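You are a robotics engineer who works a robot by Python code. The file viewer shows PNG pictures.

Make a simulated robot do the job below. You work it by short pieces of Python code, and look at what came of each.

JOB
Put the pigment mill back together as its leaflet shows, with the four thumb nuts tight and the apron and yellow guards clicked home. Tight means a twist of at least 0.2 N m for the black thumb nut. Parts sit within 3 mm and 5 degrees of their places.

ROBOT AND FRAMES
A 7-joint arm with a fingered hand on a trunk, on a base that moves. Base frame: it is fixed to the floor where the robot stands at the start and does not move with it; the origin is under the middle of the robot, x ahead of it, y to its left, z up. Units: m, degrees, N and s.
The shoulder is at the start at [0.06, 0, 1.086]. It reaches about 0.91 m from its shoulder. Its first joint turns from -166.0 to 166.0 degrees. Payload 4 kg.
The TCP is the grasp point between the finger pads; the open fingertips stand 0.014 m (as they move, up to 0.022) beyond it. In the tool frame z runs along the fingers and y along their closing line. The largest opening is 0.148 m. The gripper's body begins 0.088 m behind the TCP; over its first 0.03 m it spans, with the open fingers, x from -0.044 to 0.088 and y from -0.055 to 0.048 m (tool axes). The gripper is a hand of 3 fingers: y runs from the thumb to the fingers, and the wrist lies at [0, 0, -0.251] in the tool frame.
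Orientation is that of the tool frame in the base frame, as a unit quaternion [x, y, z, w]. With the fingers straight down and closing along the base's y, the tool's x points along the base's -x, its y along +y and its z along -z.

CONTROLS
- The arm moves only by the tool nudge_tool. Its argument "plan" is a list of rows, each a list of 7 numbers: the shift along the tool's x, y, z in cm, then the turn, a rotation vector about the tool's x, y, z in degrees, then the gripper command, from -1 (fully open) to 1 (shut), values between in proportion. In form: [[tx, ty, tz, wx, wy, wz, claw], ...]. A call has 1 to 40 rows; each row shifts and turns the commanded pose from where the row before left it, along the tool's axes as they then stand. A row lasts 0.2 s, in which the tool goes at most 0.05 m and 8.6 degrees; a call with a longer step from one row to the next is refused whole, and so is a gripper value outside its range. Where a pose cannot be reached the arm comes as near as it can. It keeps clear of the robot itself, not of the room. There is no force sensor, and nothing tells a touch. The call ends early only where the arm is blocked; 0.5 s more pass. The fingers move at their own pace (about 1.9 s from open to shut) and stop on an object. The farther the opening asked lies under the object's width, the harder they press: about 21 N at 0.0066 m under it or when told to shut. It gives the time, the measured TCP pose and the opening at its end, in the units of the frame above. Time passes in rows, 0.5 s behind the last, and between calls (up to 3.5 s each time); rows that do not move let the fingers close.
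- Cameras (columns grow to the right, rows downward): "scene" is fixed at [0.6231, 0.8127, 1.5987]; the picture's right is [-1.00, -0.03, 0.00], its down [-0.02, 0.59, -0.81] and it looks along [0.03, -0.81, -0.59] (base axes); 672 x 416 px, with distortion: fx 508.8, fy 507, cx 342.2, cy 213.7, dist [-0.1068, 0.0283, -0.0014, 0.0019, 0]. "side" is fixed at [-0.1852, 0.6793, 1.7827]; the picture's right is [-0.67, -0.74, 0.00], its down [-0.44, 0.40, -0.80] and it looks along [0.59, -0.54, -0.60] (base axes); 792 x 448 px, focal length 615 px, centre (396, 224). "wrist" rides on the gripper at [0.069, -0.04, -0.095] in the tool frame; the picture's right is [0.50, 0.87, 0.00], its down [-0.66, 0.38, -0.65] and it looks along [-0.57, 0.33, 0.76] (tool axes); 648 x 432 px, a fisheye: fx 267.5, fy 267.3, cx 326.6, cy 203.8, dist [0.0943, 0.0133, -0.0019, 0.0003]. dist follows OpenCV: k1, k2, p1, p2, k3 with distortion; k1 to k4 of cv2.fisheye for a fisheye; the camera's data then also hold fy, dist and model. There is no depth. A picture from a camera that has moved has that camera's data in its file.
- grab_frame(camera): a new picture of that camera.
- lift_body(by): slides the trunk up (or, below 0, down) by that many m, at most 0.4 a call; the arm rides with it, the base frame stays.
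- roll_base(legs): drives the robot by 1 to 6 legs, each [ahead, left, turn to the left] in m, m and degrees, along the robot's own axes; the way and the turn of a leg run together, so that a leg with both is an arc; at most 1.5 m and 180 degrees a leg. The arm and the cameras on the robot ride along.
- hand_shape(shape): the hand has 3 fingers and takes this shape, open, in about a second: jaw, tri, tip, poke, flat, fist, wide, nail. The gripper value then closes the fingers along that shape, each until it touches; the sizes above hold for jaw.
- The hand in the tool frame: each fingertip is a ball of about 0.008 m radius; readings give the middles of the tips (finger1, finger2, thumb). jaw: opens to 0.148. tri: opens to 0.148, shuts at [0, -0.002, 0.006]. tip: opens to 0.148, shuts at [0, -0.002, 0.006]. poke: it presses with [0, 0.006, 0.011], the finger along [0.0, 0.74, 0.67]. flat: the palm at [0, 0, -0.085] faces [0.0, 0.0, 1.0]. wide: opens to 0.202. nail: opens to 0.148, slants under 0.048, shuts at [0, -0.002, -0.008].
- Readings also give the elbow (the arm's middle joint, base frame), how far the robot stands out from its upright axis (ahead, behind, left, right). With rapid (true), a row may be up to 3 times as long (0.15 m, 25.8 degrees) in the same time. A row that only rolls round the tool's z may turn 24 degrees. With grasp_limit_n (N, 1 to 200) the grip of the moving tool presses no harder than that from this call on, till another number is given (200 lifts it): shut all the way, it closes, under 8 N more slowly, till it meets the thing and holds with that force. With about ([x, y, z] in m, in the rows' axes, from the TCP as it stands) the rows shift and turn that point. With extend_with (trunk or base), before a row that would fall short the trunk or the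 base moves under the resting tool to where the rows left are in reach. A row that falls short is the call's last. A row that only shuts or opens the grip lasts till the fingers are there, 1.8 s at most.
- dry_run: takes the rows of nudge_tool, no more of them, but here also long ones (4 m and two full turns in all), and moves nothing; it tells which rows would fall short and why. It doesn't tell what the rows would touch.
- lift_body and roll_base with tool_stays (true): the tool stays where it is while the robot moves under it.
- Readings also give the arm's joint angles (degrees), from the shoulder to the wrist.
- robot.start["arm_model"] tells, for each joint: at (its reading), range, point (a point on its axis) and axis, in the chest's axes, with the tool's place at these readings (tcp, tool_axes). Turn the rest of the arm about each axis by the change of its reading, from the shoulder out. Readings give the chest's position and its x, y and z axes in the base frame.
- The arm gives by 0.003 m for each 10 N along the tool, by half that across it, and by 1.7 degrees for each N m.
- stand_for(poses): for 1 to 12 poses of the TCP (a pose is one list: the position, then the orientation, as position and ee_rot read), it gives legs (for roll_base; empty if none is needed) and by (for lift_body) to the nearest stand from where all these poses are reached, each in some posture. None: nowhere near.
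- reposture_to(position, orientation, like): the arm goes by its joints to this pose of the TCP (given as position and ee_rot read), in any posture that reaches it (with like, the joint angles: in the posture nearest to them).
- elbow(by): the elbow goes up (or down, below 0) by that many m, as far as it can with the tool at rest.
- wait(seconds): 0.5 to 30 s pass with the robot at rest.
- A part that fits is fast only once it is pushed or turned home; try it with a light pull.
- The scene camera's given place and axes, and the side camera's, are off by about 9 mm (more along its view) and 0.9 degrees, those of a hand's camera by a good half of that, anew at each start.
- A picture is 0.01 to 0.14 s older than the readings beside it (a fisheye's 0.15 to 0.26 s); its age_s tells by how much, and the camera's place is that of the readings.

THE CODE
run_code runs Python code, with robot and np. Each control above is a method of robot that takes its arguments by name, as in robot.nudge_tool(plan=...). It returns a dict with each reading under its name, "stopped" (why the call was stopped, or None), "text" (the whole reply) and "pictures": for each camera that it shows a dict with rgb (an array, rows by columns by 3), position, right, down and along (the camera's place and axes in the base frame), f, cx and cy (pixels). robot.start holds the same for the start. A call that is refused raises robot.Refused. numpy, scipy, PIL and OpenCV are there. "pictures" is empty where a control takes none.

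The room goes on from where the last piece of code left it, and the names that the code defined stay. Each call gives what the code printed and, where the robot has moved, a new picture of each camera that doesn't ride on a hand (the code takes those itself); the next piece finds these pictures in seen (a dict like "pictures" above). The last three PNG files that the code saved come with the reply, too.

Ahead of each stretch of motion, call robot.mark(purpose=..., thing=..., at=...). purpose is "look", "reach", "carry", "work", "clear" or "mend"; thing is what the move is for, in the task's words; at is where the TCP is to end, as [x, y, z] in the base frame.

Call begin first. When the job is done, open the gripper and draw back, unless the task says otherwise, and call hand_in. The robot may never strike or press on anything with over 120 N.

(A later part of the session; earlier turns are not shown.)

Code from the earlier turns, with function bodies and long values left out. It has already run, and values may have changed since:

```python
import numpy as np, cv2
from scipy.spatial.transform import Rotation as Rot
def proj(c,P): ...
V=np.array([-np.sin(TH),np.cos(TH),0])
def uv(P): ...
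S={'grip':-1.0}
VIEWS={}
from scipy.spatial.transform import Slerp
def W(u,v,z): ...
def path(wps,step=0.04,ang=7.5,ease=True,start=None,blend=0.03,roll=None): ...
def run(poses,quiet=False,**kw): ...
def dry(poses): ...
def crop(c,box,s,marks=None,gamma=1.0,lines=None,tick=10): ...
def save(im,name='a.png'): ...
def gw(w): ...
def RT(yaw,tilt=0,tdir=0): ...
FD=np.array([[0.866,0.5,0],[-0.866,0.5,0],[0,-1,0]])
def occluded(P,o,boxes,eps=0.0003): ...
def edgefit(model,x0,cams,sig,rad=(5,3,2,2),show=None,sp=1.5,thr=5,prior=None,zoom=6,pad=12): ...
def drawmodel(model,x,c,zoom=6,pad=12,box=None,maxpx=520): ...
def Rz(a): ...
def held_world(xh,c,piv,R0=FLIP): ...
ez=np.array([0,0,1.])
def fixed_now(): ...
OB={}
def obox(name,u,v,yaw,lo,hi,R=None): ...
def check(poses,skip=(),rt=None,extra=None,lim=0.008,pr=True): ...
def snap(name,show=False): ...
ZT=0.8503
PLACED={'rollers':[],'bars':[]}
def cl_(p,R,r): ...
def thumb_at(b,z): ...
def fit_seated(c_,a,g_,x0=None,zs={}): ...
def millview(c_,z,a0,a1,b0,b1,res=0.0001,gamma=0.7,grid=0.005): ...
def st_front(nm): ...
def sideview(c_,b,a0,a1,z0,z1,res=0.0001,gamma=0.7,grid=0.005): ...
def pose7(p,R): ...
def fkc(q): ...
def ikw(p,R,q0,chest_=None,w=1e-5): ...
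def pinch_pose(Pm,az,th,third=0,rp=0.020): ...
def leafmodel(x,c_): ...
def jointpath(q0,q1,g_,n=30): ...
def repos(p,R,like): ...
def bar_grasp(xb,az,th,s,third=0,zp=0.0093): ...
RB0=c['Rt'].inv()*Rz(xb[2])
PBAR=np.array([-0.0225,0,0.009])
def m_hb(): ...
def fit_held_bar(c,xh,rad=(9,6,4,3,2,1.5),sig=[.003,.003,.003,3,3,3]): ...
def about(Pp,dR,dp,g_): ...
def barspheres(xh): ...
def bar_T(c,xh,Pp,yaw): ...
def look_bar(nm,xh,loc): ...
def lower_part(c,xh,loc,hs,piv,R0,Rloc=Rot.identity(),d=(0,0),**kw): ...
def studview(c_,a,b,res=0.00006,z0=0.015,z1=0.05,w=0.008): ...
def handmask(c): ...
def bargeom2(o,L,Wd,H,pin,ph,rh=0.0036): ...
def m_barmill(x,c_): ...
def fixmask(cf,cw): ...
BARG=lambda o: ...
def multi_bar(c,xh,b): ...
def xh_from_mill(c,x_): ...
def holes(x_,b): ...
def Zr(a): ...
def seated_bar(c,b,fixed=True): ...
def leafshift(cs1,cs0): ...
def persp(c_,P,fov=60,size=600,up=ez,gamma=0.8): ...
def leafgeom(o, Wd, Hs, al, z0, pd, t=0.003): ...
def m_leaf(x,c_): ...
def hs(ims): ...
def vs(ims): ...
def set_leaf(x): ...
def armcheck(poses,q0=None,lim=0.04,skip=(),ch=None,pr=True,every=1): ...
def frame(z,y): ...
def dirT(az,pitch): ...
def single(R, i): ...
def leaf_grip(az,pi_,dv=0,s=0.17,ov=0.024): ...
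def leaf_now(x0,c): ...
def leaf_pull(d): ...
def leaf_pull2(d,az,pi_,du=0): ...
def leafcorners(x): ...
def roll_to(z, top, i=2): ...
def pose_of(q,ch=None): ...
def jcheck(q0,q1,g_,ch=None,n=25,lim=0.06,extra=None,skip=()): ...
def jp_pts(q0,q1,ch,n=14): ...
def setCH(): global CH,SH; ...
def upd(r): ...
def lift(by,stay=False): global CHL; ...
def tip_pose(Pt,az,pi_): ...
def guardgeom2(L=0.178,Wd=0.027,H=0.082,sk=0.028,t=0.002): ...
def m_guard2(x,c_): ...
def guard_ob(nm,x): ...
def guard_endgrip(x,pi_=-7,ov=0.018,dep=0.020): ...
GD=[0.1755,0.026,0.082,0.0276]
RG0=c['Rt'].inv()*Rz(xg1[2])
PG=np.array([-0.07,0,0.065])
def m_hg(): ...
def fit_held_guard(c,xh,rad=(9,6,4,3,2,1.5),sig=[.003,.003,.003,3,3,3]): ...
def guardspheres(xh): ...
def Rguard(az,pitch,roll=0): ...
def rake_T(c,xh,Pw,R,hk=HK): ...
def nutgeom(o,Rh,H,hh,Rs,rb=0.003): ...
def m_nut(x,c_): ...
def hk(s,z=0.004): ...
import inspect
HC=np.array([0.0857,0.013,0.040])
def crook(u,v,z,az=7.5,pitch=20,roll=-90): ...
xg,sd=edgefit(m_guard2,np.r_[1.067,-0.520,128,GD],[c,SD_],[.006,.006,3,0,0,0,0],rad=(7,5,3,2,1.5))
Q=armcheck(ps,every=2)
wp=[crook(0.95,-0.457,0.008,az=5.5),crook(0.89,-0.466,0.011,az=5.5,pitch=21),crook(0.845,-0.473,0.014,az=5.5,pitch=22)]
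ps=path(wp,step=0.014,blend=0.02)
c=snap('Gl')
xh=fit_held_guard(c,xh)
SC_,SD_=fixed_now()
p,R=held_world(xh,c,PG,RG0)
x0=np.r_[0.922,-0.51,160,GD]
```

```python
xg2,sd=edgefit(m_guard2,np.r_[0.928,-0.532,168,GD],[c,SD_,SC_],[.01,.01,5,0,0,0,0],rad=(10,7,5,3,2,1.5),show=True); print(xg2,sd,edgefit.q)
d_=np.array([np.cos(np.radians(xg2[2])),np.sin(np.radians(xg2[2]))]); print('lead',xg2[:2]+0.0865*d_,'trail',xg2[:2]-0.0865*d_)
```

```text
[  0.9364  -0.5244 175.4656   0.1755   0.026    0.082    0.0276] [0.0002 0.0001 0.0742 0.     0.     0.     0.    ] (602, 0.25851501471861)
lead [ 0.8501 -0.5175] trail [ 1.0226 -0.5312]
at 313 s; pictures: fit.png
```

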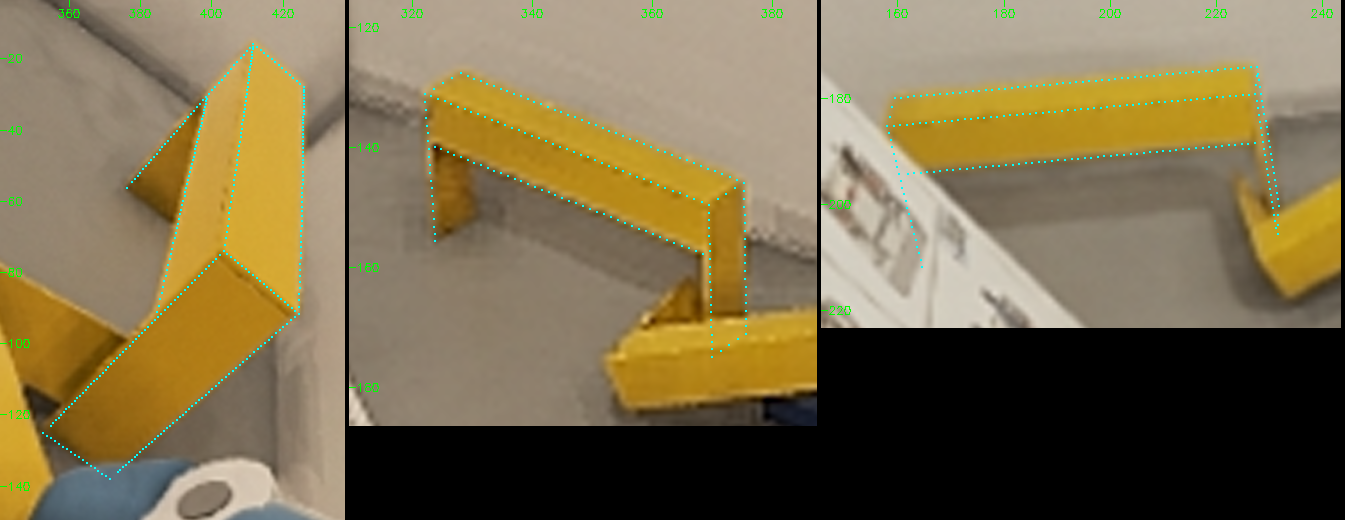

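```python
guard_ob('guard2',xg2)
def gpose(u,v,z,az,pitch=0,roll=0): return rake_T(c,xh,W(u,v,ZT+z),Rguard(az,pitch,roll),np.zeros(3))
A=crook(0.856,-0.452,0.018,az=5.5,pitch=22)
B=crook(0.90,-0.440,0.045,az=4,pitch=19,roll=-75)
C=gpose(0.932,-0.425,0.02,0,3,0)
D=gpose(0.937,-0.425,0.006,0,0,0)
ps=path([A,B,C,D],step=0.03,blend=0.02); print(len(ps))
check(ps,rt=0.020,extra=guardspheres(xh),lim=0.03)
Q=armcheck(ps,every=2); print(np.round(Q[::2]))
dry(ps)
E=gpose(0.937,-0.425,0.0,0,0,0)
check([(E[0],E[1],gw(0.05))],lim=0.03)
print(PBAR,RB0.as_rotvec(degrees=True))
```

```text
15
clearance mm {'table': (6.6, 14), 'base': (26.5, 14), 'nut4': (15.1, 0), 'guard2': (16.0, 0), 'guard2_b': (6.6, 0)}
arm clearance {'base': (22, 14), 'seatR0_s': (33, 14), 'seatR1_s': (40, 14), 'seatR1_g-1': (32, 14)} ik err mm 0.0 q end [ 25.  58.   7.  99. 157.  62.   4.]
[[  9.  40. -25. 129. 143.  65. -68.]
 [ 11.  39. -16. 120. 150.  57. -44.]
 [ 18.  45.  -6. 112. 152.  57. -20.]
 [ 24.  52.   4. 103. 156.  57.   1.]]
dry: every row is in reach
fingertips at the last pose, as now bent (base frame): [[0.955, -0.193, 0.913], [0.945, -0.157, 0.911], [0.952, -0.176, 0.943]]
clearance mm {'base': (24.3, 0), 'barR': (20.6, 0), 'nut1': (29.1, 0), 'nut4': (19.4, 0), 'guard2': (27.2, 0), 'guard2_b': (25.8, 0)}
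[-0.0225  0.      0.009 ] [-34.7699 130.2666  14.8385]
at 313 s; pictures: scene, side
```

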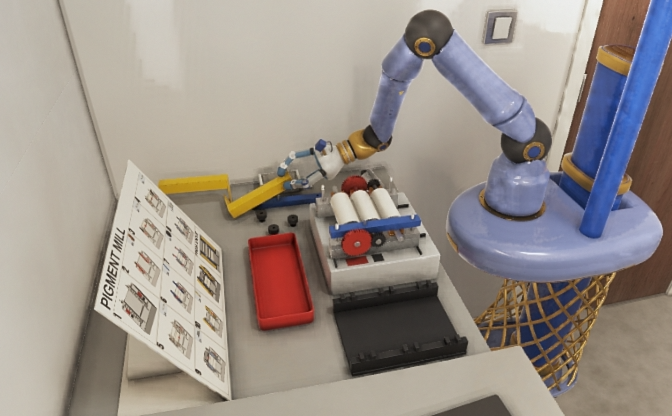

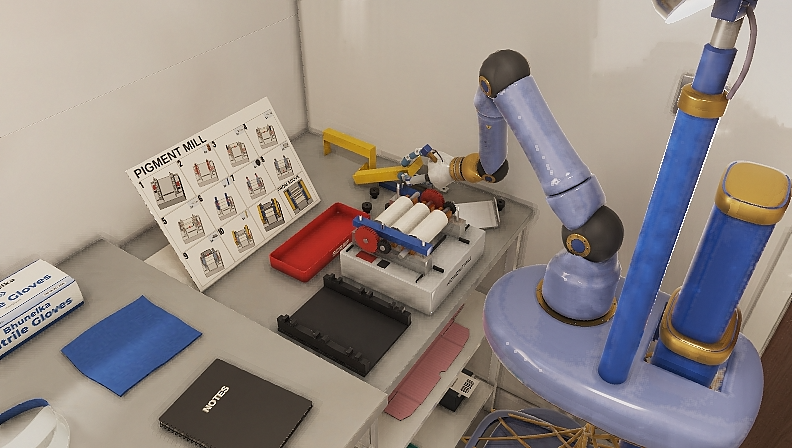

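```python
C=gpose(0.932,-0.425,0.02,2,3,0); D=gpose(0.937,-0.424,0.006,2,0,0)
robot.mark(purpose='carry',thing='first yellow guard (set it down in reach)',at=[float(x) for x in D[0]])
ps=path([A,B,C,D],step=0.03,blend=0.02)
run(ps+[ps[-1]]*2)
c=snap('Gm'); xh=fit_held_guard(c,xh)
p,R=held_world(xh,c,PG,RG0)
print([np.round((p+R.apply([s*0.0877,t*0.013,0]))[2]-ZT,4) for s in(-1,1) for t in (-1,1)])
save(drawmodel(m_hg(),xh,c,2.4,25,box=(200,0,560,300),maxpx=900),'fit.png')
```

```text
t 316.6 stop None p [ 0.9458 -0.178   0.9251] err mm [-0.7  1.  -0.1] deg [-0.13  0.13  0.11] w 0.0287 q [25.5, 58.0, 5.7, 98.2, 153.6, 61.1, 6.7] trunk [-0.517, 0.073]
held [-0.5766  4.3633  3.5783] [-3.8962  0.1767 -1.1767] (313, 0.1552778890585984) sd [0.1475 0.0813 0.2339] world [ 0.9352 -0.4249  0.854 ] x [ 0.9995  0.0164 -0.0268] y [-0.0165  0.9999 -0.0009]
tips on guard [[-69.7, -18.2, 59.0], [-69.2, 19.9, 56.3], [-67.2, -1.5, 87.2]]
[np.float64(0.0061), np.float64(0.0061), np.float64(0.0014), np.float64(0.0014)]
at 317 s; pictures: scene, side, fit.png
```

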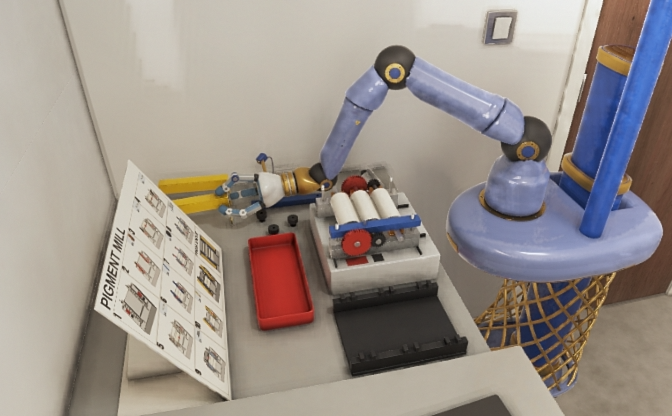

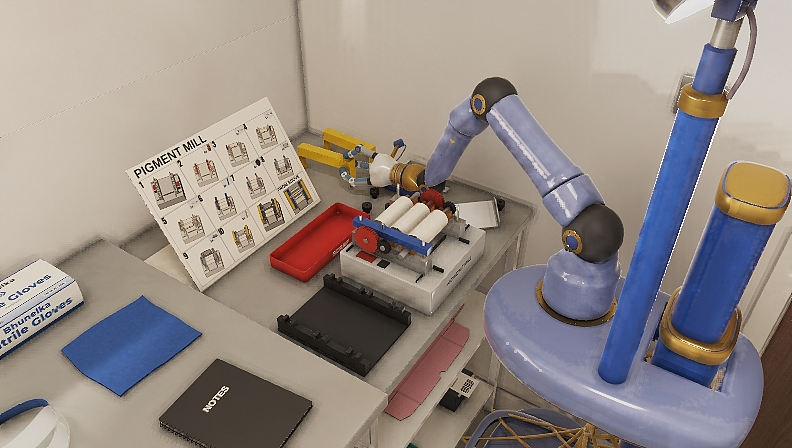

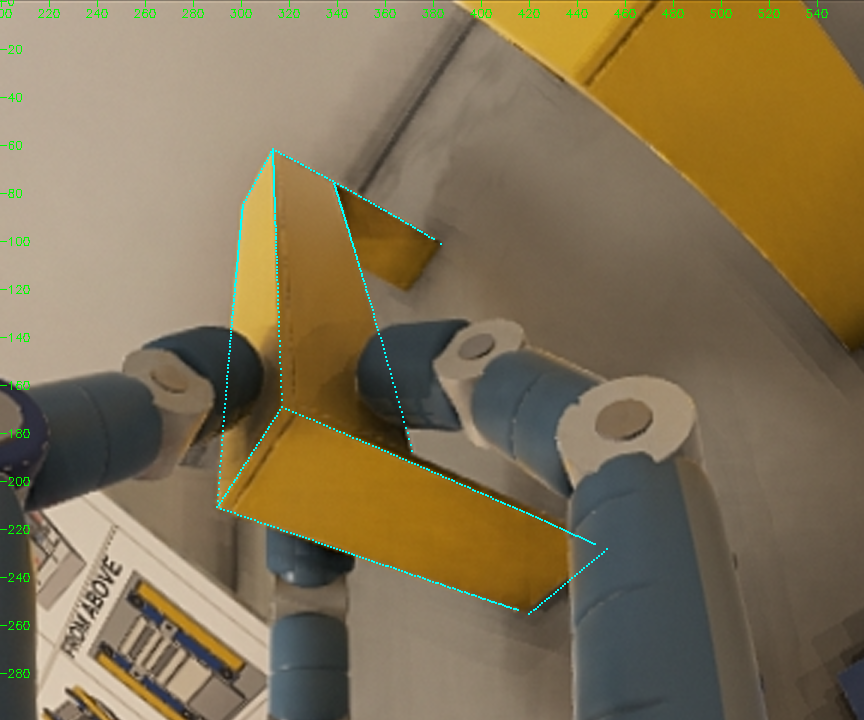

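```python
zt=RB0.inv().apply([0,0,1]); print('tool z in bar',zt,np.degrees(np.arctan2(zt[0],-zt[2])),[np.round(RB0.inv().apply(FD[i]),2) for i in range(3)])
for k in ['La','Lb','Lc','Ld','Le','Lf','Lk']:
    cc=VIEWS[k]; print(k,np.round(uv(cc['P']),4),np.round(uv(cc['Rt'].apply([0,0,1])),3),{kk:cc[kk] for kk in cc if kk in('grip','opening','w')})
print(cc.keys())
print(PLACED)
```

```text
tool z in bar [-0.7195  0.001  -0.6945] -46.01650758249865 [array([-0.69,  0.  ,  0.72]), array([ 0.35,  0.87, -0.36]), array([ 0.35, -0.87, -0.36])]
La [ 0.9825 -0.1043  0.8913] [ 0.717 -0.049 -0.695] {}
Lb [ 0.9847 -0.106   0.8716] [ 0.718 -0.048 -0.694] {}
Lc [ 0.9614 -0.0896  0.8971] [ 0.603 -0.039 -0.797] {}
Ld [ 0.5351 -0.1636  1.0347] [-0.686  0.061 -0.725] {}
Le [ 0.5361 -0.1627  1.0247] [-0.665  0.057 -0.744] {}
Lf [ 0.5377 -0.1655  1.0187] [-0.648  0.06  -0.759] {}
Lk [ 0.5349 -0.1639  1.0154] [-0.658  0.084 -0.748] {}
dict_keys(['position', 'right', 'down', 'along', 'f', 'cx', 'cy', 'fy', 'dist', 'model', 'age_s', 'rgb', 'tp', 'tR', 'cp', 'cR', 'tips', 'q', 'chest', 'P', 'Rt', 'raw', 'CH', 'fl', 'hm', 'mill', 'xm'])
{'rollers': [(np.float64(0.044934947305704846), (0, 0.032)), (0.0, (0.032, 0.017)), (-0.045, (0.017, 0))], 'bars': [0.075]}
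at 317 s; pictures: none, as the robot has not moved
```

```python
E=gpose(0.9355,-0.4249,0.0003,1,0.3,0)
print(np.round(uv(E[0]-S['cp'])*1000,1))
go=gw(0.046)
F=(E[0]-0.04*dirT(1,0)+0.004*ez,E[1],go)
ps=path([F],start=(E[0],E[1],go),step=0.025)
guard_ob('guard1',[0.9355,-0.4249,1])
check(ps,lim=0.03); armcheck(ps)
run(path([E],step=0.004)+[E])
robot.mark(purpose='clear',thing='first yellow guard',at=[float(x) for x in F[0]])
run([(E[0],E[1],gw(0.024)),(E[0],E[1],gw(0.034)),(E[0],E[1],go)]+ps+[ps[-1]])
c=snap('Gn'); SC_,SD_=fixed_now()
xg1,sd=edgefit(m_guard2,np.r_[0.9355,-0.4249,1,GD],[c,SD_,SC_],[.004,.004,3,0,0,0,0],rad=(6,4,3,2,1.5),show=True); print(xg1,sd,edgefit.q)
for k in ['b2d','B4d','B6d','R0k','R1d','R2k','R2t','Ld','Lk']: print(k,np.round(VIEWS[k]['q']),np.round(uv(VIEWS[k]['P']),3),np.round(uv(VIEWS[k]['Rt'].apply([1,0,0])),2),np.round(uv(VIEWS[k]['Rt'].apply([0,0,1])),2))
```

```text
[-1.2 -0.2 -5. ]
clearance mm {'barR': (19.5, 0), 'nut1': (23.5, 1), 'nut2': (19.8, 2), 'nut4': (22.4, 0), 'guard2': (28.3, 0), 'guard2_b': (27.6, 0), 'guard1': (4.2, 0), 'guard1_a': (4.3, 1)}
arm clearance {'base': (30, 0), 'barR': (38, 0), 'apron': (33, 1)} ik err mm 0.0 q end [ 28.  56.   5. 107. 153.  69.   5.]
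t 317.9 stop None p [ 0.9445 -0.1793  0.9198] err mm [-0.9  0.2 -0.4] deg [-0.21  0.24 -0.04] w 0.0287 q [25.7, 59.4, 5.8, 97.9, 153.6, 63.1, 6.3] trunk [-0.517, 0.073]
t 320.3 stop None p [ 0.9065 -0.19    0.9233] err mm [-0.5  0.9 -0.9] deg [-0.26  0.18  0.03] w 0.0462 q [27.6, 55.9, 5.3, 106.9, 152.8, 68.4, 4.8] trunk [-0.517, 0.073]
[ 0.9346 -0.4253  1.3383  0.1755  0.026   0.082   0.0276] [0.0002 0.0001 0.0527 0.     0.     0.     0.    ] (668, 0.22384269147206168)
b2d [-26.  21. -26. 106.  12.  56. -95.] [ 0.607 -0.158  0.988] [-1.    0.01 -0.  ] [ 0.    0.01 -1.  ]
B4d [-29.  25. -50. 108.  11.  57. -77.] [ 0.567 -0.312  0.985] [-0.79  0.61 -0.02] [-0.09 -0.15 -0.98]
B6d [-44.  19. -42. 112.   7.  55. -53.] [ 0.569 -0.165  0.985] [-0.8   0.6  -0.06] [-0.02 -0.12 -0.99]
R0k [-65.  26. -35. 120.  22.  40.  16.] [0.493 0.03  0.902] [ 0.01  1.   -0.  ] [ 0. -0. -1.]
R1d [-47.  40. -29.  76.  -3.  78. -66.] [ 0.644 -0.022  0.923] [-1.    0.01  0.02] [-0.02 -0.39 -0.92]
R2k [-54. -35. -30. 142. -69.  61. -21.] [ 0.511 -0.272  0.977] [-0.73  0.05 -0.68] [ 0.61 -0.41 -0.68]
R2t [-82. -26. -74.  92. -16.  93. -81.] [ 0.512 -0.267  1.051] [-1.    0.01 -0.  ] [ 0.    0.16 -0.99]
Ld [ 35.  52.  64.  82. -21. 110. -86.] [ 0.535 -0.164  1.035] [-0.65 -0.5   0.57] [-0.69  0.06 -0.72]
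Lk [ 36.  51.  62.  85. -21. 105. -83.] [ 0.535 -0.164  1.015] [-0.7  -0.43  0.57] [-0.66  0.08 -0.75]
at 320 s; pictures: scene, side, fit.png
```

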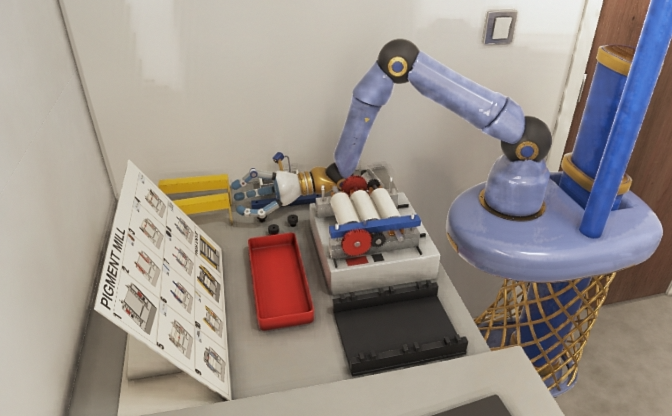

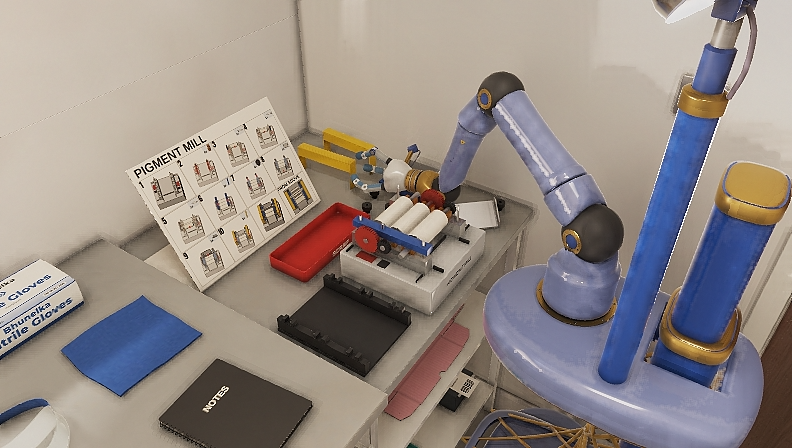

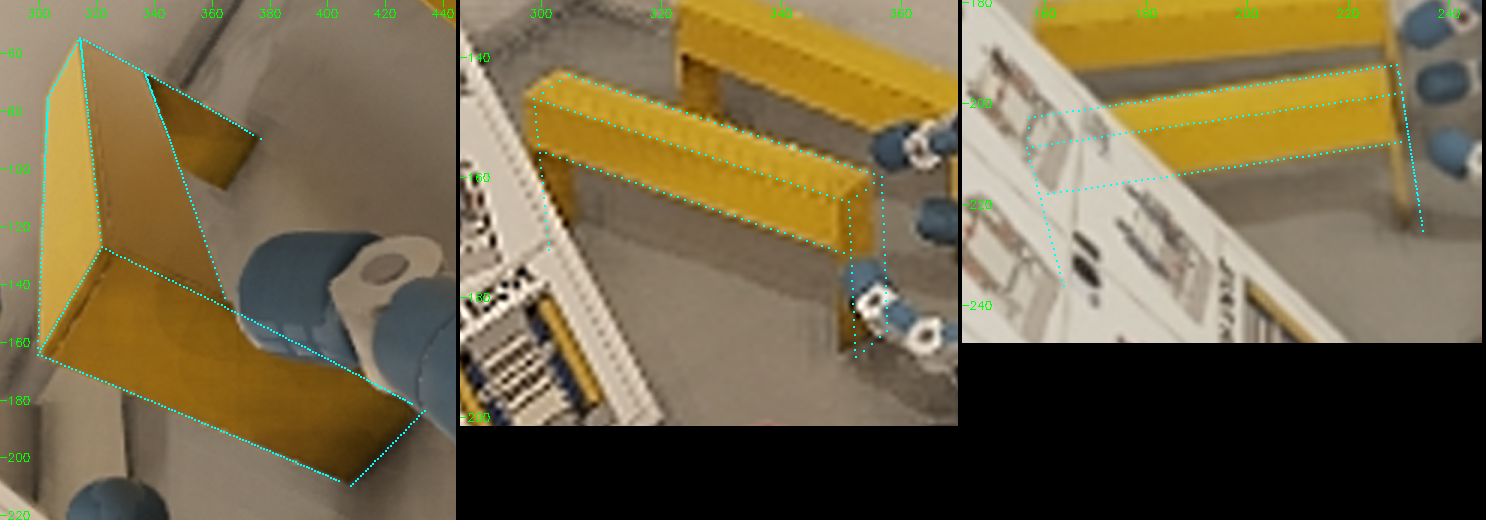

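```python
xg1[0]+=0.002; guard_ob('guard1',xg1)
def bestviews(P,n=8):
    o=[]
    for k,cc in VIEWS.items():
        d=P-cc['position']; r=np.linalg.norm(d)
        if d@cc['along']/r<0.3: continue
        q=proj(cc,P[None])[0] if proj(cc,P[None]).ndim>1 else proj(cc,P)
        if 50<q[0]<600 and 25<q[1]<330 and handmask(cc)[int(q[1]),int(q[0])]: o.append((round(r,3),k))
    return sorted(o)[:n]
Ph_=W(0.715,-0.553,ZT+0.03); bv=bestviews(Ph_,10); print(bv)
ims=[persp(VIEWS[k],Ph_,fov=np.degrees(2*np.arctan(0.12/r)),size=380) for r,k in bv[:8]]
save(vs([hs(ims[:4]),hs(ims[4:])]),'a.png')
Pa_=W(0.52,-0.47,ZT+0.005); bv=bestviews(Pa_,10); print(bv)
ims=[persp(VIEWS[k],Pa_,fov=np.degrees(2*np.arctan(0.12/r)),size=380) for r,k in bv[:8]]
save(vs([hs(ims[:4]),hs(ims[4:])]),'b.png')
```

```text
[(np.float64(0.174), 'B5a'), (np.float64(0.22), 'B6b'), (np.float64(0.22), 'Gl'), (np.float64(0.233), 'B6a'), (np.float64(0.251), 'B3a'), (np.float64(0.338), 'w2'), (np.float64(0.424), 'R1g'), (np.float64(0.425), 'R1f'), (np.float64(0.429), 'R1e'), (np.float64(0.459), 'R2j')]
[(np.float64(0.29), 'B4i'), (np.float64(0.291), 'b1g'), (np.float64(0.294), 'b1c'), (np.float64(0.294), 'b1f'), (np.float64(0.295), 'B4h'), (np.float64(0.297), 'B4g'), (np.float64(0.297), 'b1h'), (np.float64(0.297), 'b1i'), (np.float64(0.298), 'B4e'), (np.float64(0.298), 'b1e')]
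at 320 s; pictures: a.png, b.png
```

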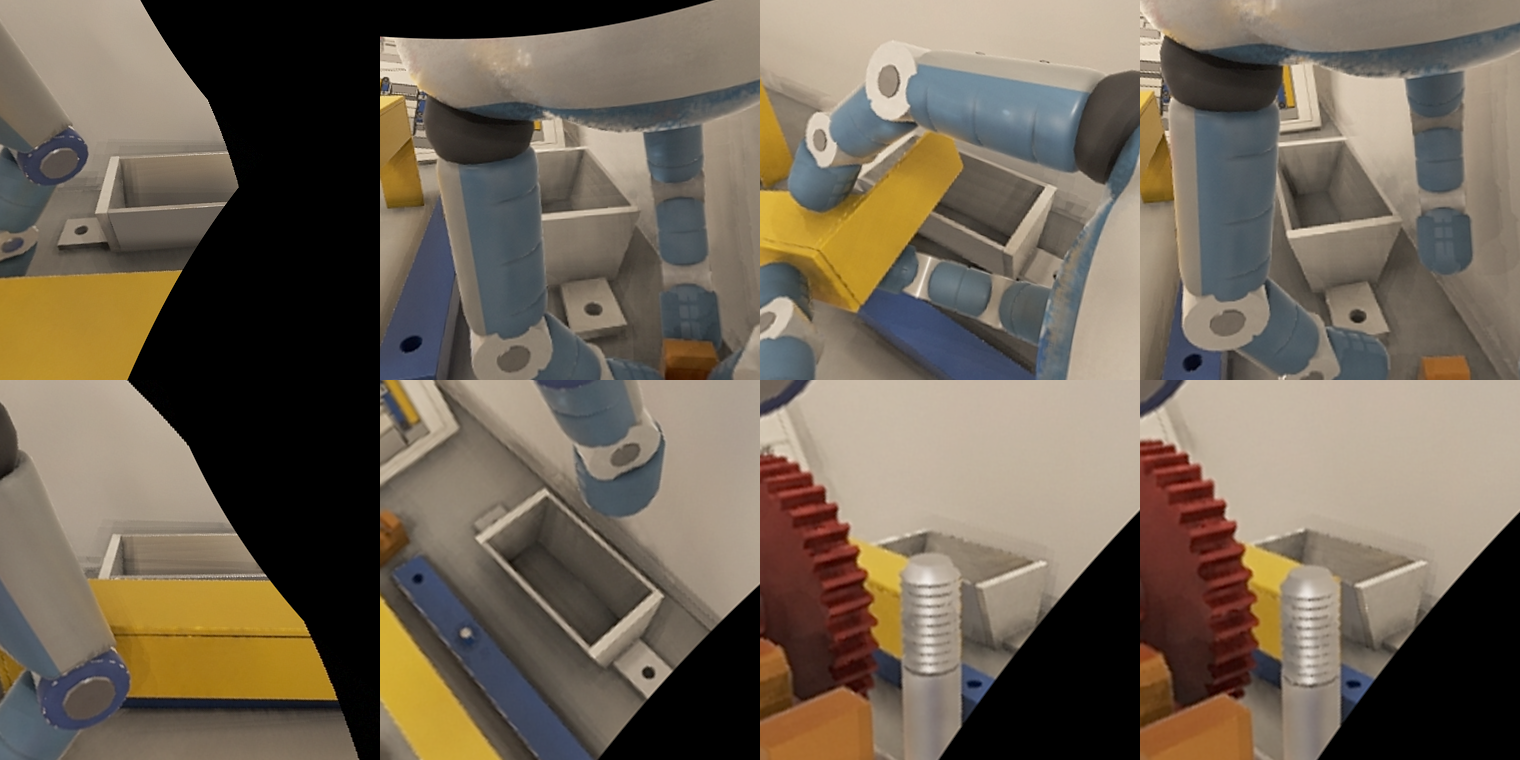

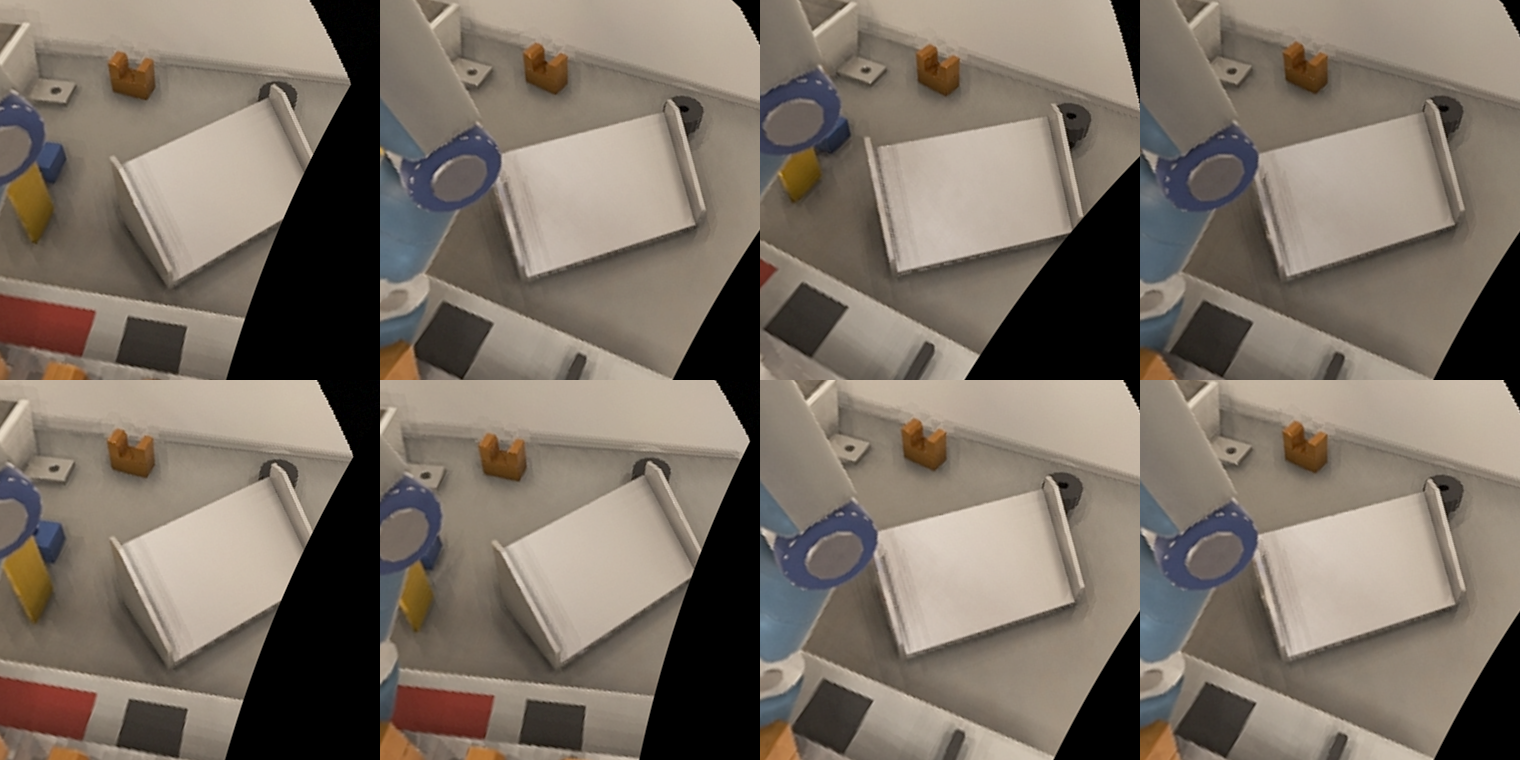

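```python
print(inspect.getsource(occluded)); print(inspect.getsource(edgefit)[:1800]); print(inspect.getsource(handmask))
def hopgeom(Lt=0.116,Wt=0.058,H=0.042,Lb=0.116,Wb=0.036,t=0.003,Le=0.172,We=0.022,te=0.003):
    E=[]
    def rect(L,Wd,z): 
        P=[np.array([sx*L/2,sy*Wd/2,z]) for sx,sy in((-1,-1),(1,-1),(1,1),(-1,1))]; return P
    T=rect(Lt,Wt,H); Ti=rect(Lt-2*t,Wt-2*t,H); B=rect(Lb,Wb,0)
    for P in (T,Ti,B): E+=[(P[i],P[(i+1)%4]) for i in range(4)]
    E+=[(T[i],B[i]) for i in range(4)]
    for s in(-1,1):
        a=[np.array([s*Lb/2,-We/2,te]),np.array([s*Le/2,-We/2,te]),np.array([s*Le/2,We/2,te]),np.array([s*Lb/2,We/2,te])]
        E+=[(a[i],a[i+1]) for i in range(3)]
        cc=[np.array([s*0.075+0.0036*np.cos(a_),0.0036*np.sin(a_),te]) for a_ in np.linspace(0,2*np.pi,9)]; E+=[(cc[i],cc[i+1]) for i in range(8)]
    n=6; Bx=[]
    for i in range(n):
        f=i/n; L=Lb+(Lt-Lb)*f-0.001; Wd=Wb+(Wt-Wb)*f-0.001; Bx.append(((-L/2,-Wd/2,H*f),(L/2,Wd/2,H*(i+1)/n-0.0005*(i==n-1))))
    return E,Bx
def m_hop(x,c_): return [(*hopgeom(*x[3:12]),W(x[0],x[1],ZT),Rz(x[2]))]
xhp=np.array([0.715,-0.553,-2.3,0.116,0.058,0.042,0.116,0.036,0.003,0.172,0.022,0.003])
cams=[VIEWS[k] for k in ('B6a','B6b','w2','B5a')]
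save(vs([hs([drawmodel(m_hop,xhp,cc,6,15) for cc in cams[:2]]),hs([drawmodel(m_hop,xhp,cc,6,15) for cc in cams[2:]+[SC_]])]),'a.png')
```

```text
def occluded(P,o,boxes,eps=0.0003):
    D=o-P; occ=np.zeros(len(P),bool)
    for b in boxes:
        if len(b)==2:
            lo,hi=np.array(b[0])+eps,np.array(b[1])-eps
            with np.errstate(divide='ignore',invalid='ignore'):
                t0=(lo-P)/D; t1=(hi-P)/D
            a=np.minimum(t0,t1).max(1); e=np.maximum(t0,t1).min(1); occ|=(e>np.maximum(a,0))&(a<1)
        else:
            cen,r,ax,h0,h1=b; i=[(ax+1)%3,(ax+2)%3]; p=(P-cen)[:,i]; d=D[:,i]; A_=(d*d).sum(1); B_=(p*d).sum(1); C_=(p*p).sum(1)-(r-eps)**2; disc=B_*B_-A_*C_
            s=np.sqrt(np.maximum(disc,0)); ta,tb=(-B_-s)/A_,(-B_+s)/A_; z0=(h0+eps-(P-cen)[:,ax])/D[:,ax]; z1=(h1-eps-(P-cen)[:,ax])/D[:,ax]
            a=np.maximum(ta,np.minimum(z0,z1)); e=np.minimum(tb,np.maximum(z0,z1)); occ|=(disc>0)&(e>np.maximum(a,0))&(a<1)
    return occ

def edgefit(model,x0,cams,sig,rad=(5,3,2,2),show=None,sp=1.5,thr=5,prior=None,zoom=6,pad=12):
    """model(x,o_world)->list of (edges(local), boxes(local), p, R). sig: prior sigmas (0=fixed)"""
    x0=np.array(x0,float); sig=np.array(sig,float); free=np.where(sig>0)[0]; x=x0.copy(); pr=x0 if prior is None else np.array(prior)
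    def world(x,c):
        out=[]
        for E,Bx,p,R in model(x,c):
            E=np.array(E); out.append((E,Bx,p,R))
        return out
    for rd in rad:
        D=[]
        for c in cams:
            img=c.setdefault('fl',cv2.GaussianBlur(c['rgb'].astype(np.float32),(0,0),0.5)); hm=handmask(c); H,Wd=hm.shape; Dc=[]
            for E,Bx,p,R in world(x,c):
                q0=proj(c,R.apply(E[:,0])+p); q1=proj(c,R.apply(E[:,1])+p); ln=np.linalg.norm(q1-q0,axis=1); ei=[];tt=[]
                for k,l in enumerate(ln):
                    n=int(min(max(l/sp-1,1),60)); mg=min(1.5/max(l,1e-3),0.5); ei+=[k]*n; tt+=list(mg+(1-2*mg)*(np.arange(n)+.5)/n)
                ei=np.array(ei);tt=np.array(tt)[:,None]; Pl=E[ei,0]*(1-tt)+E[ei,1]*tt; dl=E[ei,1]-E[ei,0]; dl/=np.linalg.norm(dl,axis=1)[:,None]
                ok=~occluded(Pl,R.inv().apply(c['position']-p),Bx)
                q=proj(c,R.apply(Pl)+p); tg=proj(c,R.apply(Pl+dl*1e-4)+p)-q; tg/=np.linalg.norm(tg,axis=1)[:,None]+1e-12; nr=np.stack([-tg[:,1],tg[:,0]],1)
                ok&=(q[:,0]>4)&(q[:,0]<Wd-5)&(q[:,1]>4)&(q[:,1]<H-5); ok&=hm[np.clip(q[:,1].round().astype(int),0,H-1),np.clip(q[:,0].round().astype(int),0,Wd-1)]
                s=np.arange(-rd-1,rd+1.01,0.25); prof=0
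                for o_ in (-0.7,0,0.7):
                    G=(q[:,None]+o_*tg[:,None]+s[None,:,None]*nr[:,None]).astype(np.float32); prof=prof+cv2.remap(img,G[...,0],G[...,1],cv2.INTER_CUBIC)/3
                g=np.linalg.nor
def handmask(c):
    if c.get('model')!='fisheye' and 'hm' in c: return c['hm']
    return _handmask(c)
at 320 s; pictures: a.png
```

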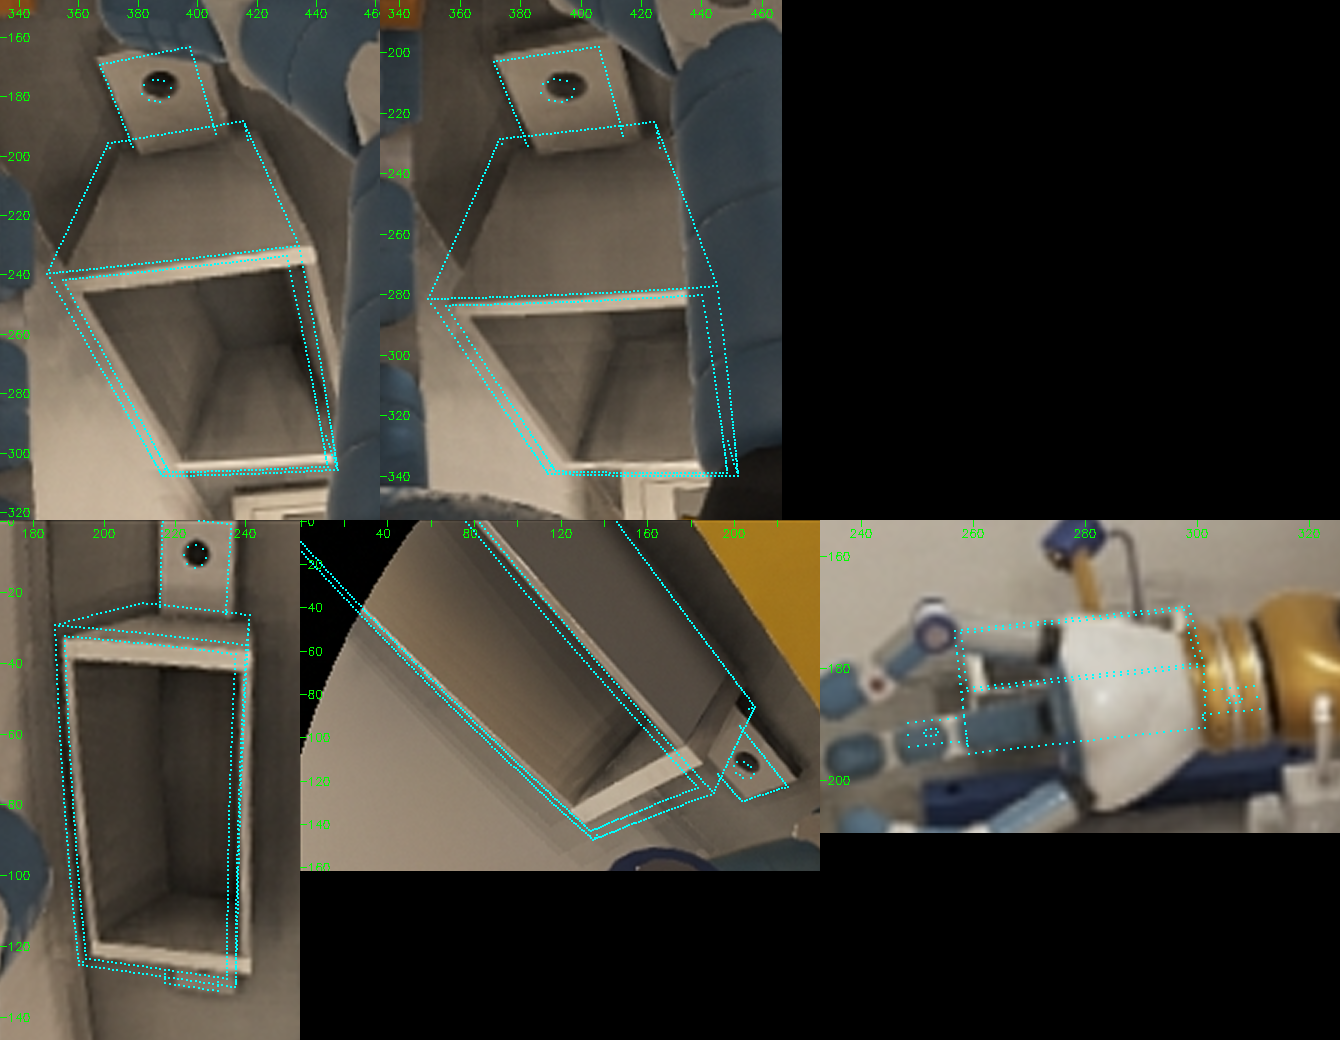

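```python
def hopgeom(Lt=0.108,Wt=0.057,H=0.045,Wb=0.028,t=0.0025,tw=0.0045,Le=0.172,We=0.022,te=0.003,rh=0.0036):
    E=[]; Lb=Lt
    def rect(L,Wd,z): return [np.array([sx*L/2,sy*Wd/2,z]) for sx,sy in((-1,-1),(1,-1),(1,1),(-1,1))]
    T=rect(Lt,Wt,H); Ti=rect(Lt-2*tw,Wt-2*t,H); B=rect(Lb,Wb,0)
    for P in (T,Ti): E+=[(P[i],P[(i+1)%4]) for i in range(4)]
    E+=[(B[0],B[1]),(B[2],B[3])]
    E+=[(T[i],B[i]) for i in range(4)]
    for s in(-1,1):
        a=[np.array([s*Lb/2,-We/2,te]),np.array([s*Le/2,-We/2,te]),np.array([s*Le/2,We/2,te]),np.array([s*Lb/2,We/2,te])]
        E+=[(a[i],a[(i+1)%4]) for i in range(4)]
        cc=[np.array([s*0.075+rh*np.cos(a_),rh*np.sin(a_),te]) for a_ in np.linspace(0,2*np.pi,9)]; E+=[(cc[i],cc[i+1]) for i in range(8)]
    n=8; Bx=[]
    for i in range(n):
        f=i/n; Wd=Wb+(Wt-Wb)*f-0.0005; Bx.append(((-Lt/2,-Wd/2,H*f-0.0004),(Lt/2,Wd/2,H*(i+1)/n+0.0004*(i<n-1))))
    return E,Bx
def m_hop(x,c_): return [(*hopgeom(*x[3:13]),W(x[0],x[1],ZT),Rz(x[2]))]
xhp=np.array([0.715,-0.554,-2.0,0.108,0.057,0.045,0.028,0.0025,0.0045,0.172,0.022,0.003,0.0036])
xhp,sd=edgefit(m_hop,xhp,cams,[.003,.003,2,.004,.004,.004,.006,.001,.001,.003,.002,.002,.0005],rad=(6,4,3,2,1.5))
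print(np.round(xhp,4),np.round(sd*1000,2),edgefit.q)
save(vs([hs([drawmodel(m_hop,xhp,cc,6,15) for cc in cams[:2]]),hs([drawmodel(m_hop,xhp,cc,6,15) for cc in cams[2:]])]),'a.png')
```

```text
[ 0.7147 -0.5502 -0.9605  0.1026  0.0544  0.0428  0.0376  0.0001  0.0001  0.1749  0.0231  0.003   0.0038] [ 0.07  0.06 57.57  0.13  0.12  0.06  0.26  0.09  0.09  0.24  0.18  0.12  0.22] (1484, 0.29859811574256573)
at 320 s; pictures: a.png
```

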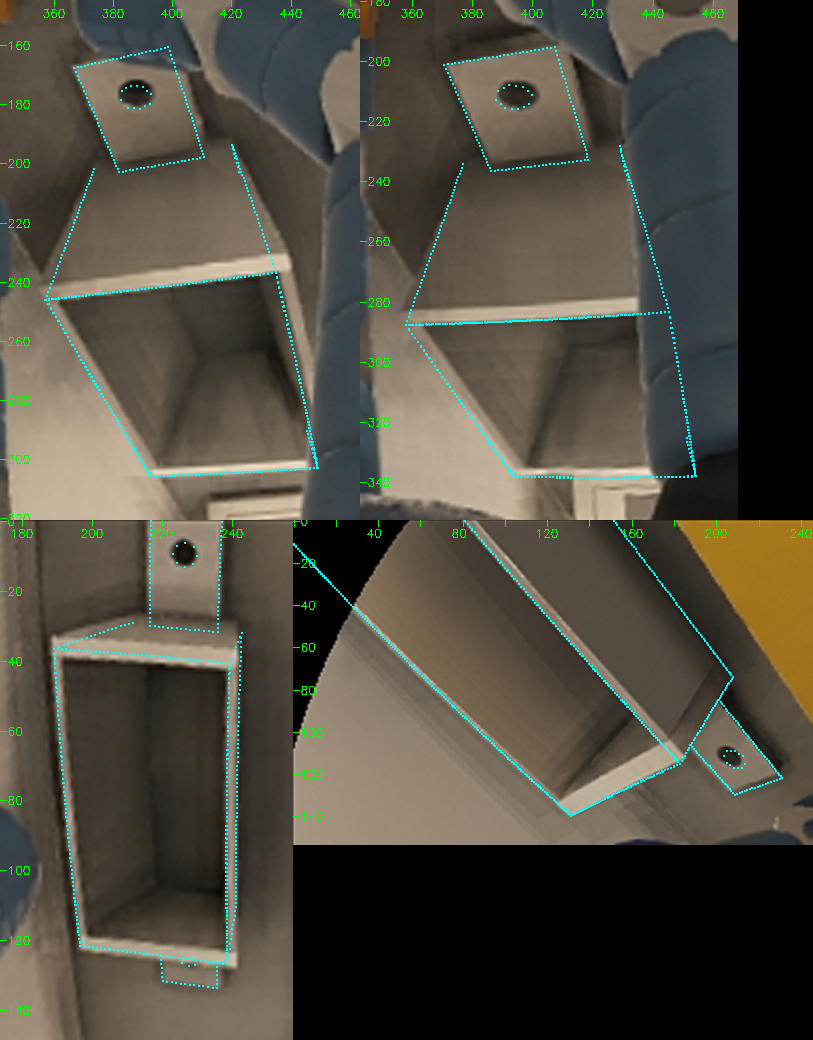

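```python
xhp=np.array([0.7135,-0.5512,-1.0,0.1065,0.057,0.043,0.034,0.0027,0.004,0.174,0.023,0.003,0.0037])
xhp,sd=edgefit(m_hop,xhp,cams,[.002,.002,1,.002,.002,.002,.004,0,0,.003,.002,.001,0],rad=(2,1.5,1.5,1.2))
print(np.round(xhp,4),np.round(sd*1000,2),edgefit.q)
save(vs([hs([drawmodel(m_hop,xhp,cc,6,15) for cc in cams[:2]]),hs([drawmodel(m_hop,xhp,cc,6,15) for cc in cams[2:]])]),'a.png')
def hop_ob(x):
    for k in [k for k in OB if k.startswith('hop')]: OB.pop(k)
    Lt,Wt,H,Wb=x[3:7]
    for i in range(4):
        Wd=Wb+(Wt-Wb)*(i+1)/4; obox('hop%d'%i,x[0],x[1],x[2],(-Lt/2,-Wd/2,ZT+H*i/4),(Lt/2,Wd/2,ZT+H*(i+1)/4))
    obox('hopear',x[0],x[1],x[2],(-x[9]/2,-x[10]/2,ZT),(x[9]/2,x[10]/2,ZT+0.003))
hop_ob(xhp)
xbR=np.array([0.7037,-0.4776,-2.2,0.189,0.022,0.015])
def bar_g2(xb,tilt=0,s=0,zp=0.0095,rc=0.0235):
    R=RT(180+xb[2],tilt,xb[2]-90); Pm=W(xb[0],xb[1],ZT+zp)+Rz(xb[2]).apply([s,0,0]); return Pm-R.apply([0,-0.25*rc,0.006]),R
for tilt in (0,3,5):
    p,R=bar_g2(xbR,tilt); print(tilt,uv(R.apply([0,0,1])),uv(R.apply(FD[2])))
    for rt in (0.0235,0.030,0.034): check([(p,R,0)],rt=rt,lim=0.015)
```

```text
[ 0.7134 -0.5505 -1.1895  0.1066  0.0549  0.0424  0.0315  0.0027  0.004   0.1733  0.0239  0.0033  0.0037] [ 0.07  0.06 57.77  0.11  0.1   0.06  0.26  0.    0.    0.23  0.16  0.11  0.  ] (1384, 0.2998531814885285)
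0 [ 0.  0. -1.] [0.0384 0.9993 0.    ]
clearance mm {'table': (2.1, 0), 'barR': (-2.7, 0), 'hop2': (9.8, 0), 'hop3': (4.4, 0)}
clearance mm {'table': (2.1, 0), 'barR': (0.5, 0), 'hop1': (12.4, 0), 'hop2': (6.9, 0), 'hop3': (2.0, 0)}
clearance mm {'table': (2.1, 0), 'barR': (2.5, 0), 'hop1': (10.6, 0), 'hop2': (5.1, 0), 'hop3': (0.5, 0)}
3 [-0.002  -0.0523 -0.9986] [ 0.0383  0.9979 -0.0523]
clearance mm {'table': (1.2, 0), 'barR': (-2.8, 0), 'hop2': (11.4, 0), 'hop3': (6.6, 0)}
clearance mm {'table': (0.8, 0), 'barR': (0.4, 0), 'hop1': (14.1, 0), 'hop2': (8.7, 0), 'hop3': (4.2, 0)}
clearance mm {'table': (0.6, 0), 'barR': (2.4, 0), 'hop1': (12.3, 0), 'hop2': (6.6, 0), 'hop3': (2.4, 0)}
5 [-0.0033 -0.0871 -0.9962] [ 0.0382  0.9955 -0.0872]
clearance mm {'table': (0.6, 0), 'barR': (-2.9, 0), 'hop2': (12.6, 0), 'hop3': (8.1, 0)}
clearance mm {'table': (-0.0, 0), 'barR': (0.4, 0), 'hop2': (9.5, 0), 'hop3': (5.4, 0)}
clearance mm {'table': (-0.4, 0), 'barR': (2.3, 0), 'hop1': (13.4, 0), 'hop2': (7.5, 0), 'hop3': (3.7, 0)}
at 320 s; pictures: a.png
```

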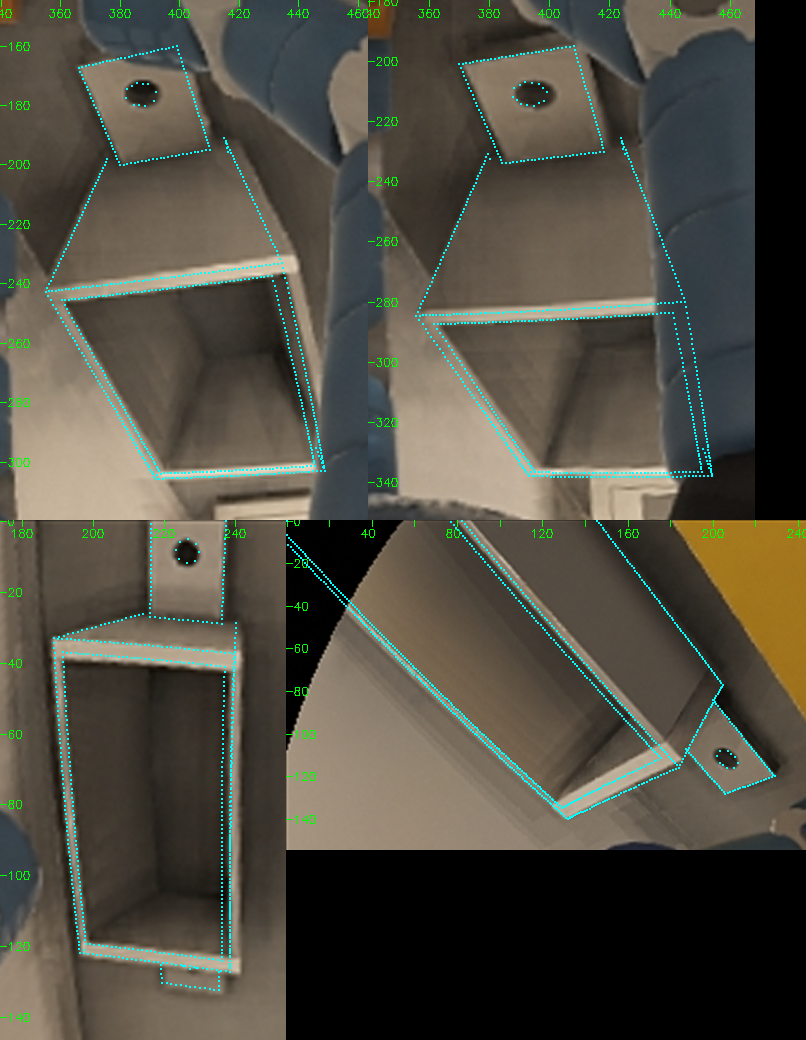

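```python
pg,Rg=bar_g2(xbR,2)
q0=np.array(S['r']['joint angles'])
Pup=pg+0.085*ez+0.006*V
for like in ([10,45,0,80,10,55,85],[-10,45,-20,80,20,55,85],[30,45,30,80,-20,55,85],[25,50,5,80,160,-55,-95]):
    q1,e,pts=ikw(Pup,Rg,np.array(like,float)); print(np.round(q1),round(e*1000,2),'elbow',np.round(uv(pts[3]),3))
    jcheck(q0,q1,gw(0.046),lim=0.03)
print(np.round(q0),np.round(uv(np.array(S['r']['elbow'])),3), np.round(uv(S['cp']),3))
```

```text
[19. 43. -5. 72.  1. 65. 70.] 0.0 elbow [ 0.419 -0.349  1.303]
clearance mm {'trayN': (12.4, 17), 'trayR': (12.4, 17), 'base': (-5.5, 18), 'cheekR': (8.5, 16), 'barR': (22.5, 0), 'nut1': (23.3, 19), 'nut2': (20.8, 0), 'nut4': (24.9, 0), 'guard1': (-2.3, 2), 'guard1_a': (-2.3, 2)}
arm {}
off line 0.17 sink 0.009 [[0.82, -0.43, 0.92], [0.83, -0.35, 0.96], [0.81, -0.29, 0.96], [0.77, -0.27, 0.95], [0.73, -0.3, 0.92], [0.71, -0.38, 0.92], [0.7, -0.48, 0.95]]
[  8.  45. -22.  72.  15.  66.  62.] 0.0 elbow [ 0.433 -0.316  1.297]
clearance mm {'trayN': (6.3, 16), 'trayR': (4.6, 16), 'base': (3.4, 17), 'cheekR': (25.6, 15), 'barR': (22.5, 0), 'nut1': (15.1, 19), 'nut2': (19.5, 18), 'nut4': (24.9, 0), 'guard1': (-2.3, 2), 'guard1_a': (-2.3, 2)}
arm {}
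off line 0.144 sink 0.014 [[0.82, -0.43, 0.92], [0.83, -0.36, 0.95], [0.81, -0.31, 0.95], [0.78, -0.29, 0.93], [0.74, -0.32, 0.91], [0.72, -0.39, 0.91], [0.7, -0.48, 0.95]]
[ 36.  45.  25.  72. -21.  67.  83.] 0.0 elbow [ 0.399 -0.404  1.296]
clearance mm {'trayN': (18.5, 18), 'trayR': (18.4, 18), 'base': (-15.1, 19), 'cheekR': (-19.4, 16), 'studFR': (0.4, 16), 'barR': (22.5, 0), 'nut1': (25.5, 0), 'nut2': (20.8, 0), 'seat1-1': (18.3, 17), 'seatR0': (18.5, 15), 'seatR0_s': (24.7, 18), 'nut4': (24.9, 0), 'guard1': (-0.9, 2), 'guard1_a': (-0.9, 2)}
arm {}
off line 0.217 sink 0.003 [[0.82, -0.43, 0.92], [0.83, -0.32, 0.97], [0.79, -0.25, 0.98], [0.74, -0.23, 0.96], [0.7, -0.27, 0.94], [0.69, -0.36, 0.92], [0.7, -0.48, 0.95]]
[  32.   44.   18.   72.  164.  -66. -100.] 0.0 elbow [ 0.403 -0.392  1.299]
clearance mm {'table': (-13.4, 10), 'barR': (-18.0, 13), 'nut1': (24.3, 1), 'nut2': (19.9, 1), 'nut4': (-16.9, 6), 'guard2': (12.0, 10), 'guard2_b': (-7.2, 8), 'guard1': (-10.0, 3), 'guard1_a': (-9.8, 4), 'hop0': (26.8, 17), 'hop1': (22.2, 18), 'hop2': (18.1, 18), 'hop3': (12.5, 20)}
arm {}
off line 0.081 sink 0.053 [[0.82, -0.43, 0.92], [0.84, -0.45, 0.9], [0.85, -0.47, 0.88], [0.83, -0.49, 0.87], [0.8, -0.5, 0.88], [0.76, -0.49, 0.91], [0.7, -0.48, 0.95]]
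[ 28.  56.   5. 107. 153.  68.   5.] [ 0.446 -0.399  1.24 ] [ 0.822 -0.428  0.924]
at 320 s; pictures: none, as the robot has not moved
```

```python
g0=S['grip']; gp=gw(0.030)
R0_=S['cR']
def midR(f,az):
    Rm=Slerp([0,1],Rot.concatenate([R0_,Rg]))(f); z=Rm.apply([0,0,1]); pit=np.degrees(np.arcsin(z[2])); z2=dirT(az,pit); ax=np.cross(z,z2); return Rot.from_rotvec(ax/np.linalg.norm(ax)*np.arcsin(np.linalg.norm(ax)))*Rm
Pup=pg+0.06*ez+0.004*V
wp=[(W(0.80,-0.425,ZT+0.12),midR(0.18,8),g0),(W(0.77,-0.41,ZT+0.15),midR(0.5,22),g0),(W(0.72,-0.455,ZT+0.125),midR(0.85,20),gp),(Pup,Rg,gp)]
ps=path(wp,step=0.04,ang=7.5,blend=0.05); print(len(ps))
check(ps,lim=0.03); Q=armcheck(ps); print(np.round(Q[::2])); dry(ps)
```

```text
17
clearance mm {'nut2': (27.8, 0), 'nut4': (29.8, 0), 'guard1': (20.6, 0), 'guard1_a': (20.6, 0)}
arm clearance {} ik err mm 0.0 q end [  5.  48. -29.  73.  22.  64.  57.]
[[ 28.  53.   4. 108. 150.  66.   5.]
 [ 27.  42.   1. 111. 137.  52.   8.]
 [ 27.  36.  -1. 108. 116.  42.  19.]
 [ 23.  32.  -6. 103.  89.  38.  38.]
 [ 16.  32. -14.  96.  65.  42.  54.]
 [ 11.  34. -21.  89.  49.  49.  60.]
 [  8.  37. -25.  83.  37.  55.  62.]
 [  5.  42. -28.  78.  27.  61.  60.]
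 [  5.  48. -29.  73.  22.  64.  57.]]
dry: every row is in reach
fingertips at the last pose, as now bent (base frame): [[0.837, -0.282, 0.92], [0.784, -0.294, 0.92], [0.799, -0.243, 0.918]]
at 320 s; pictures: scene, side
```

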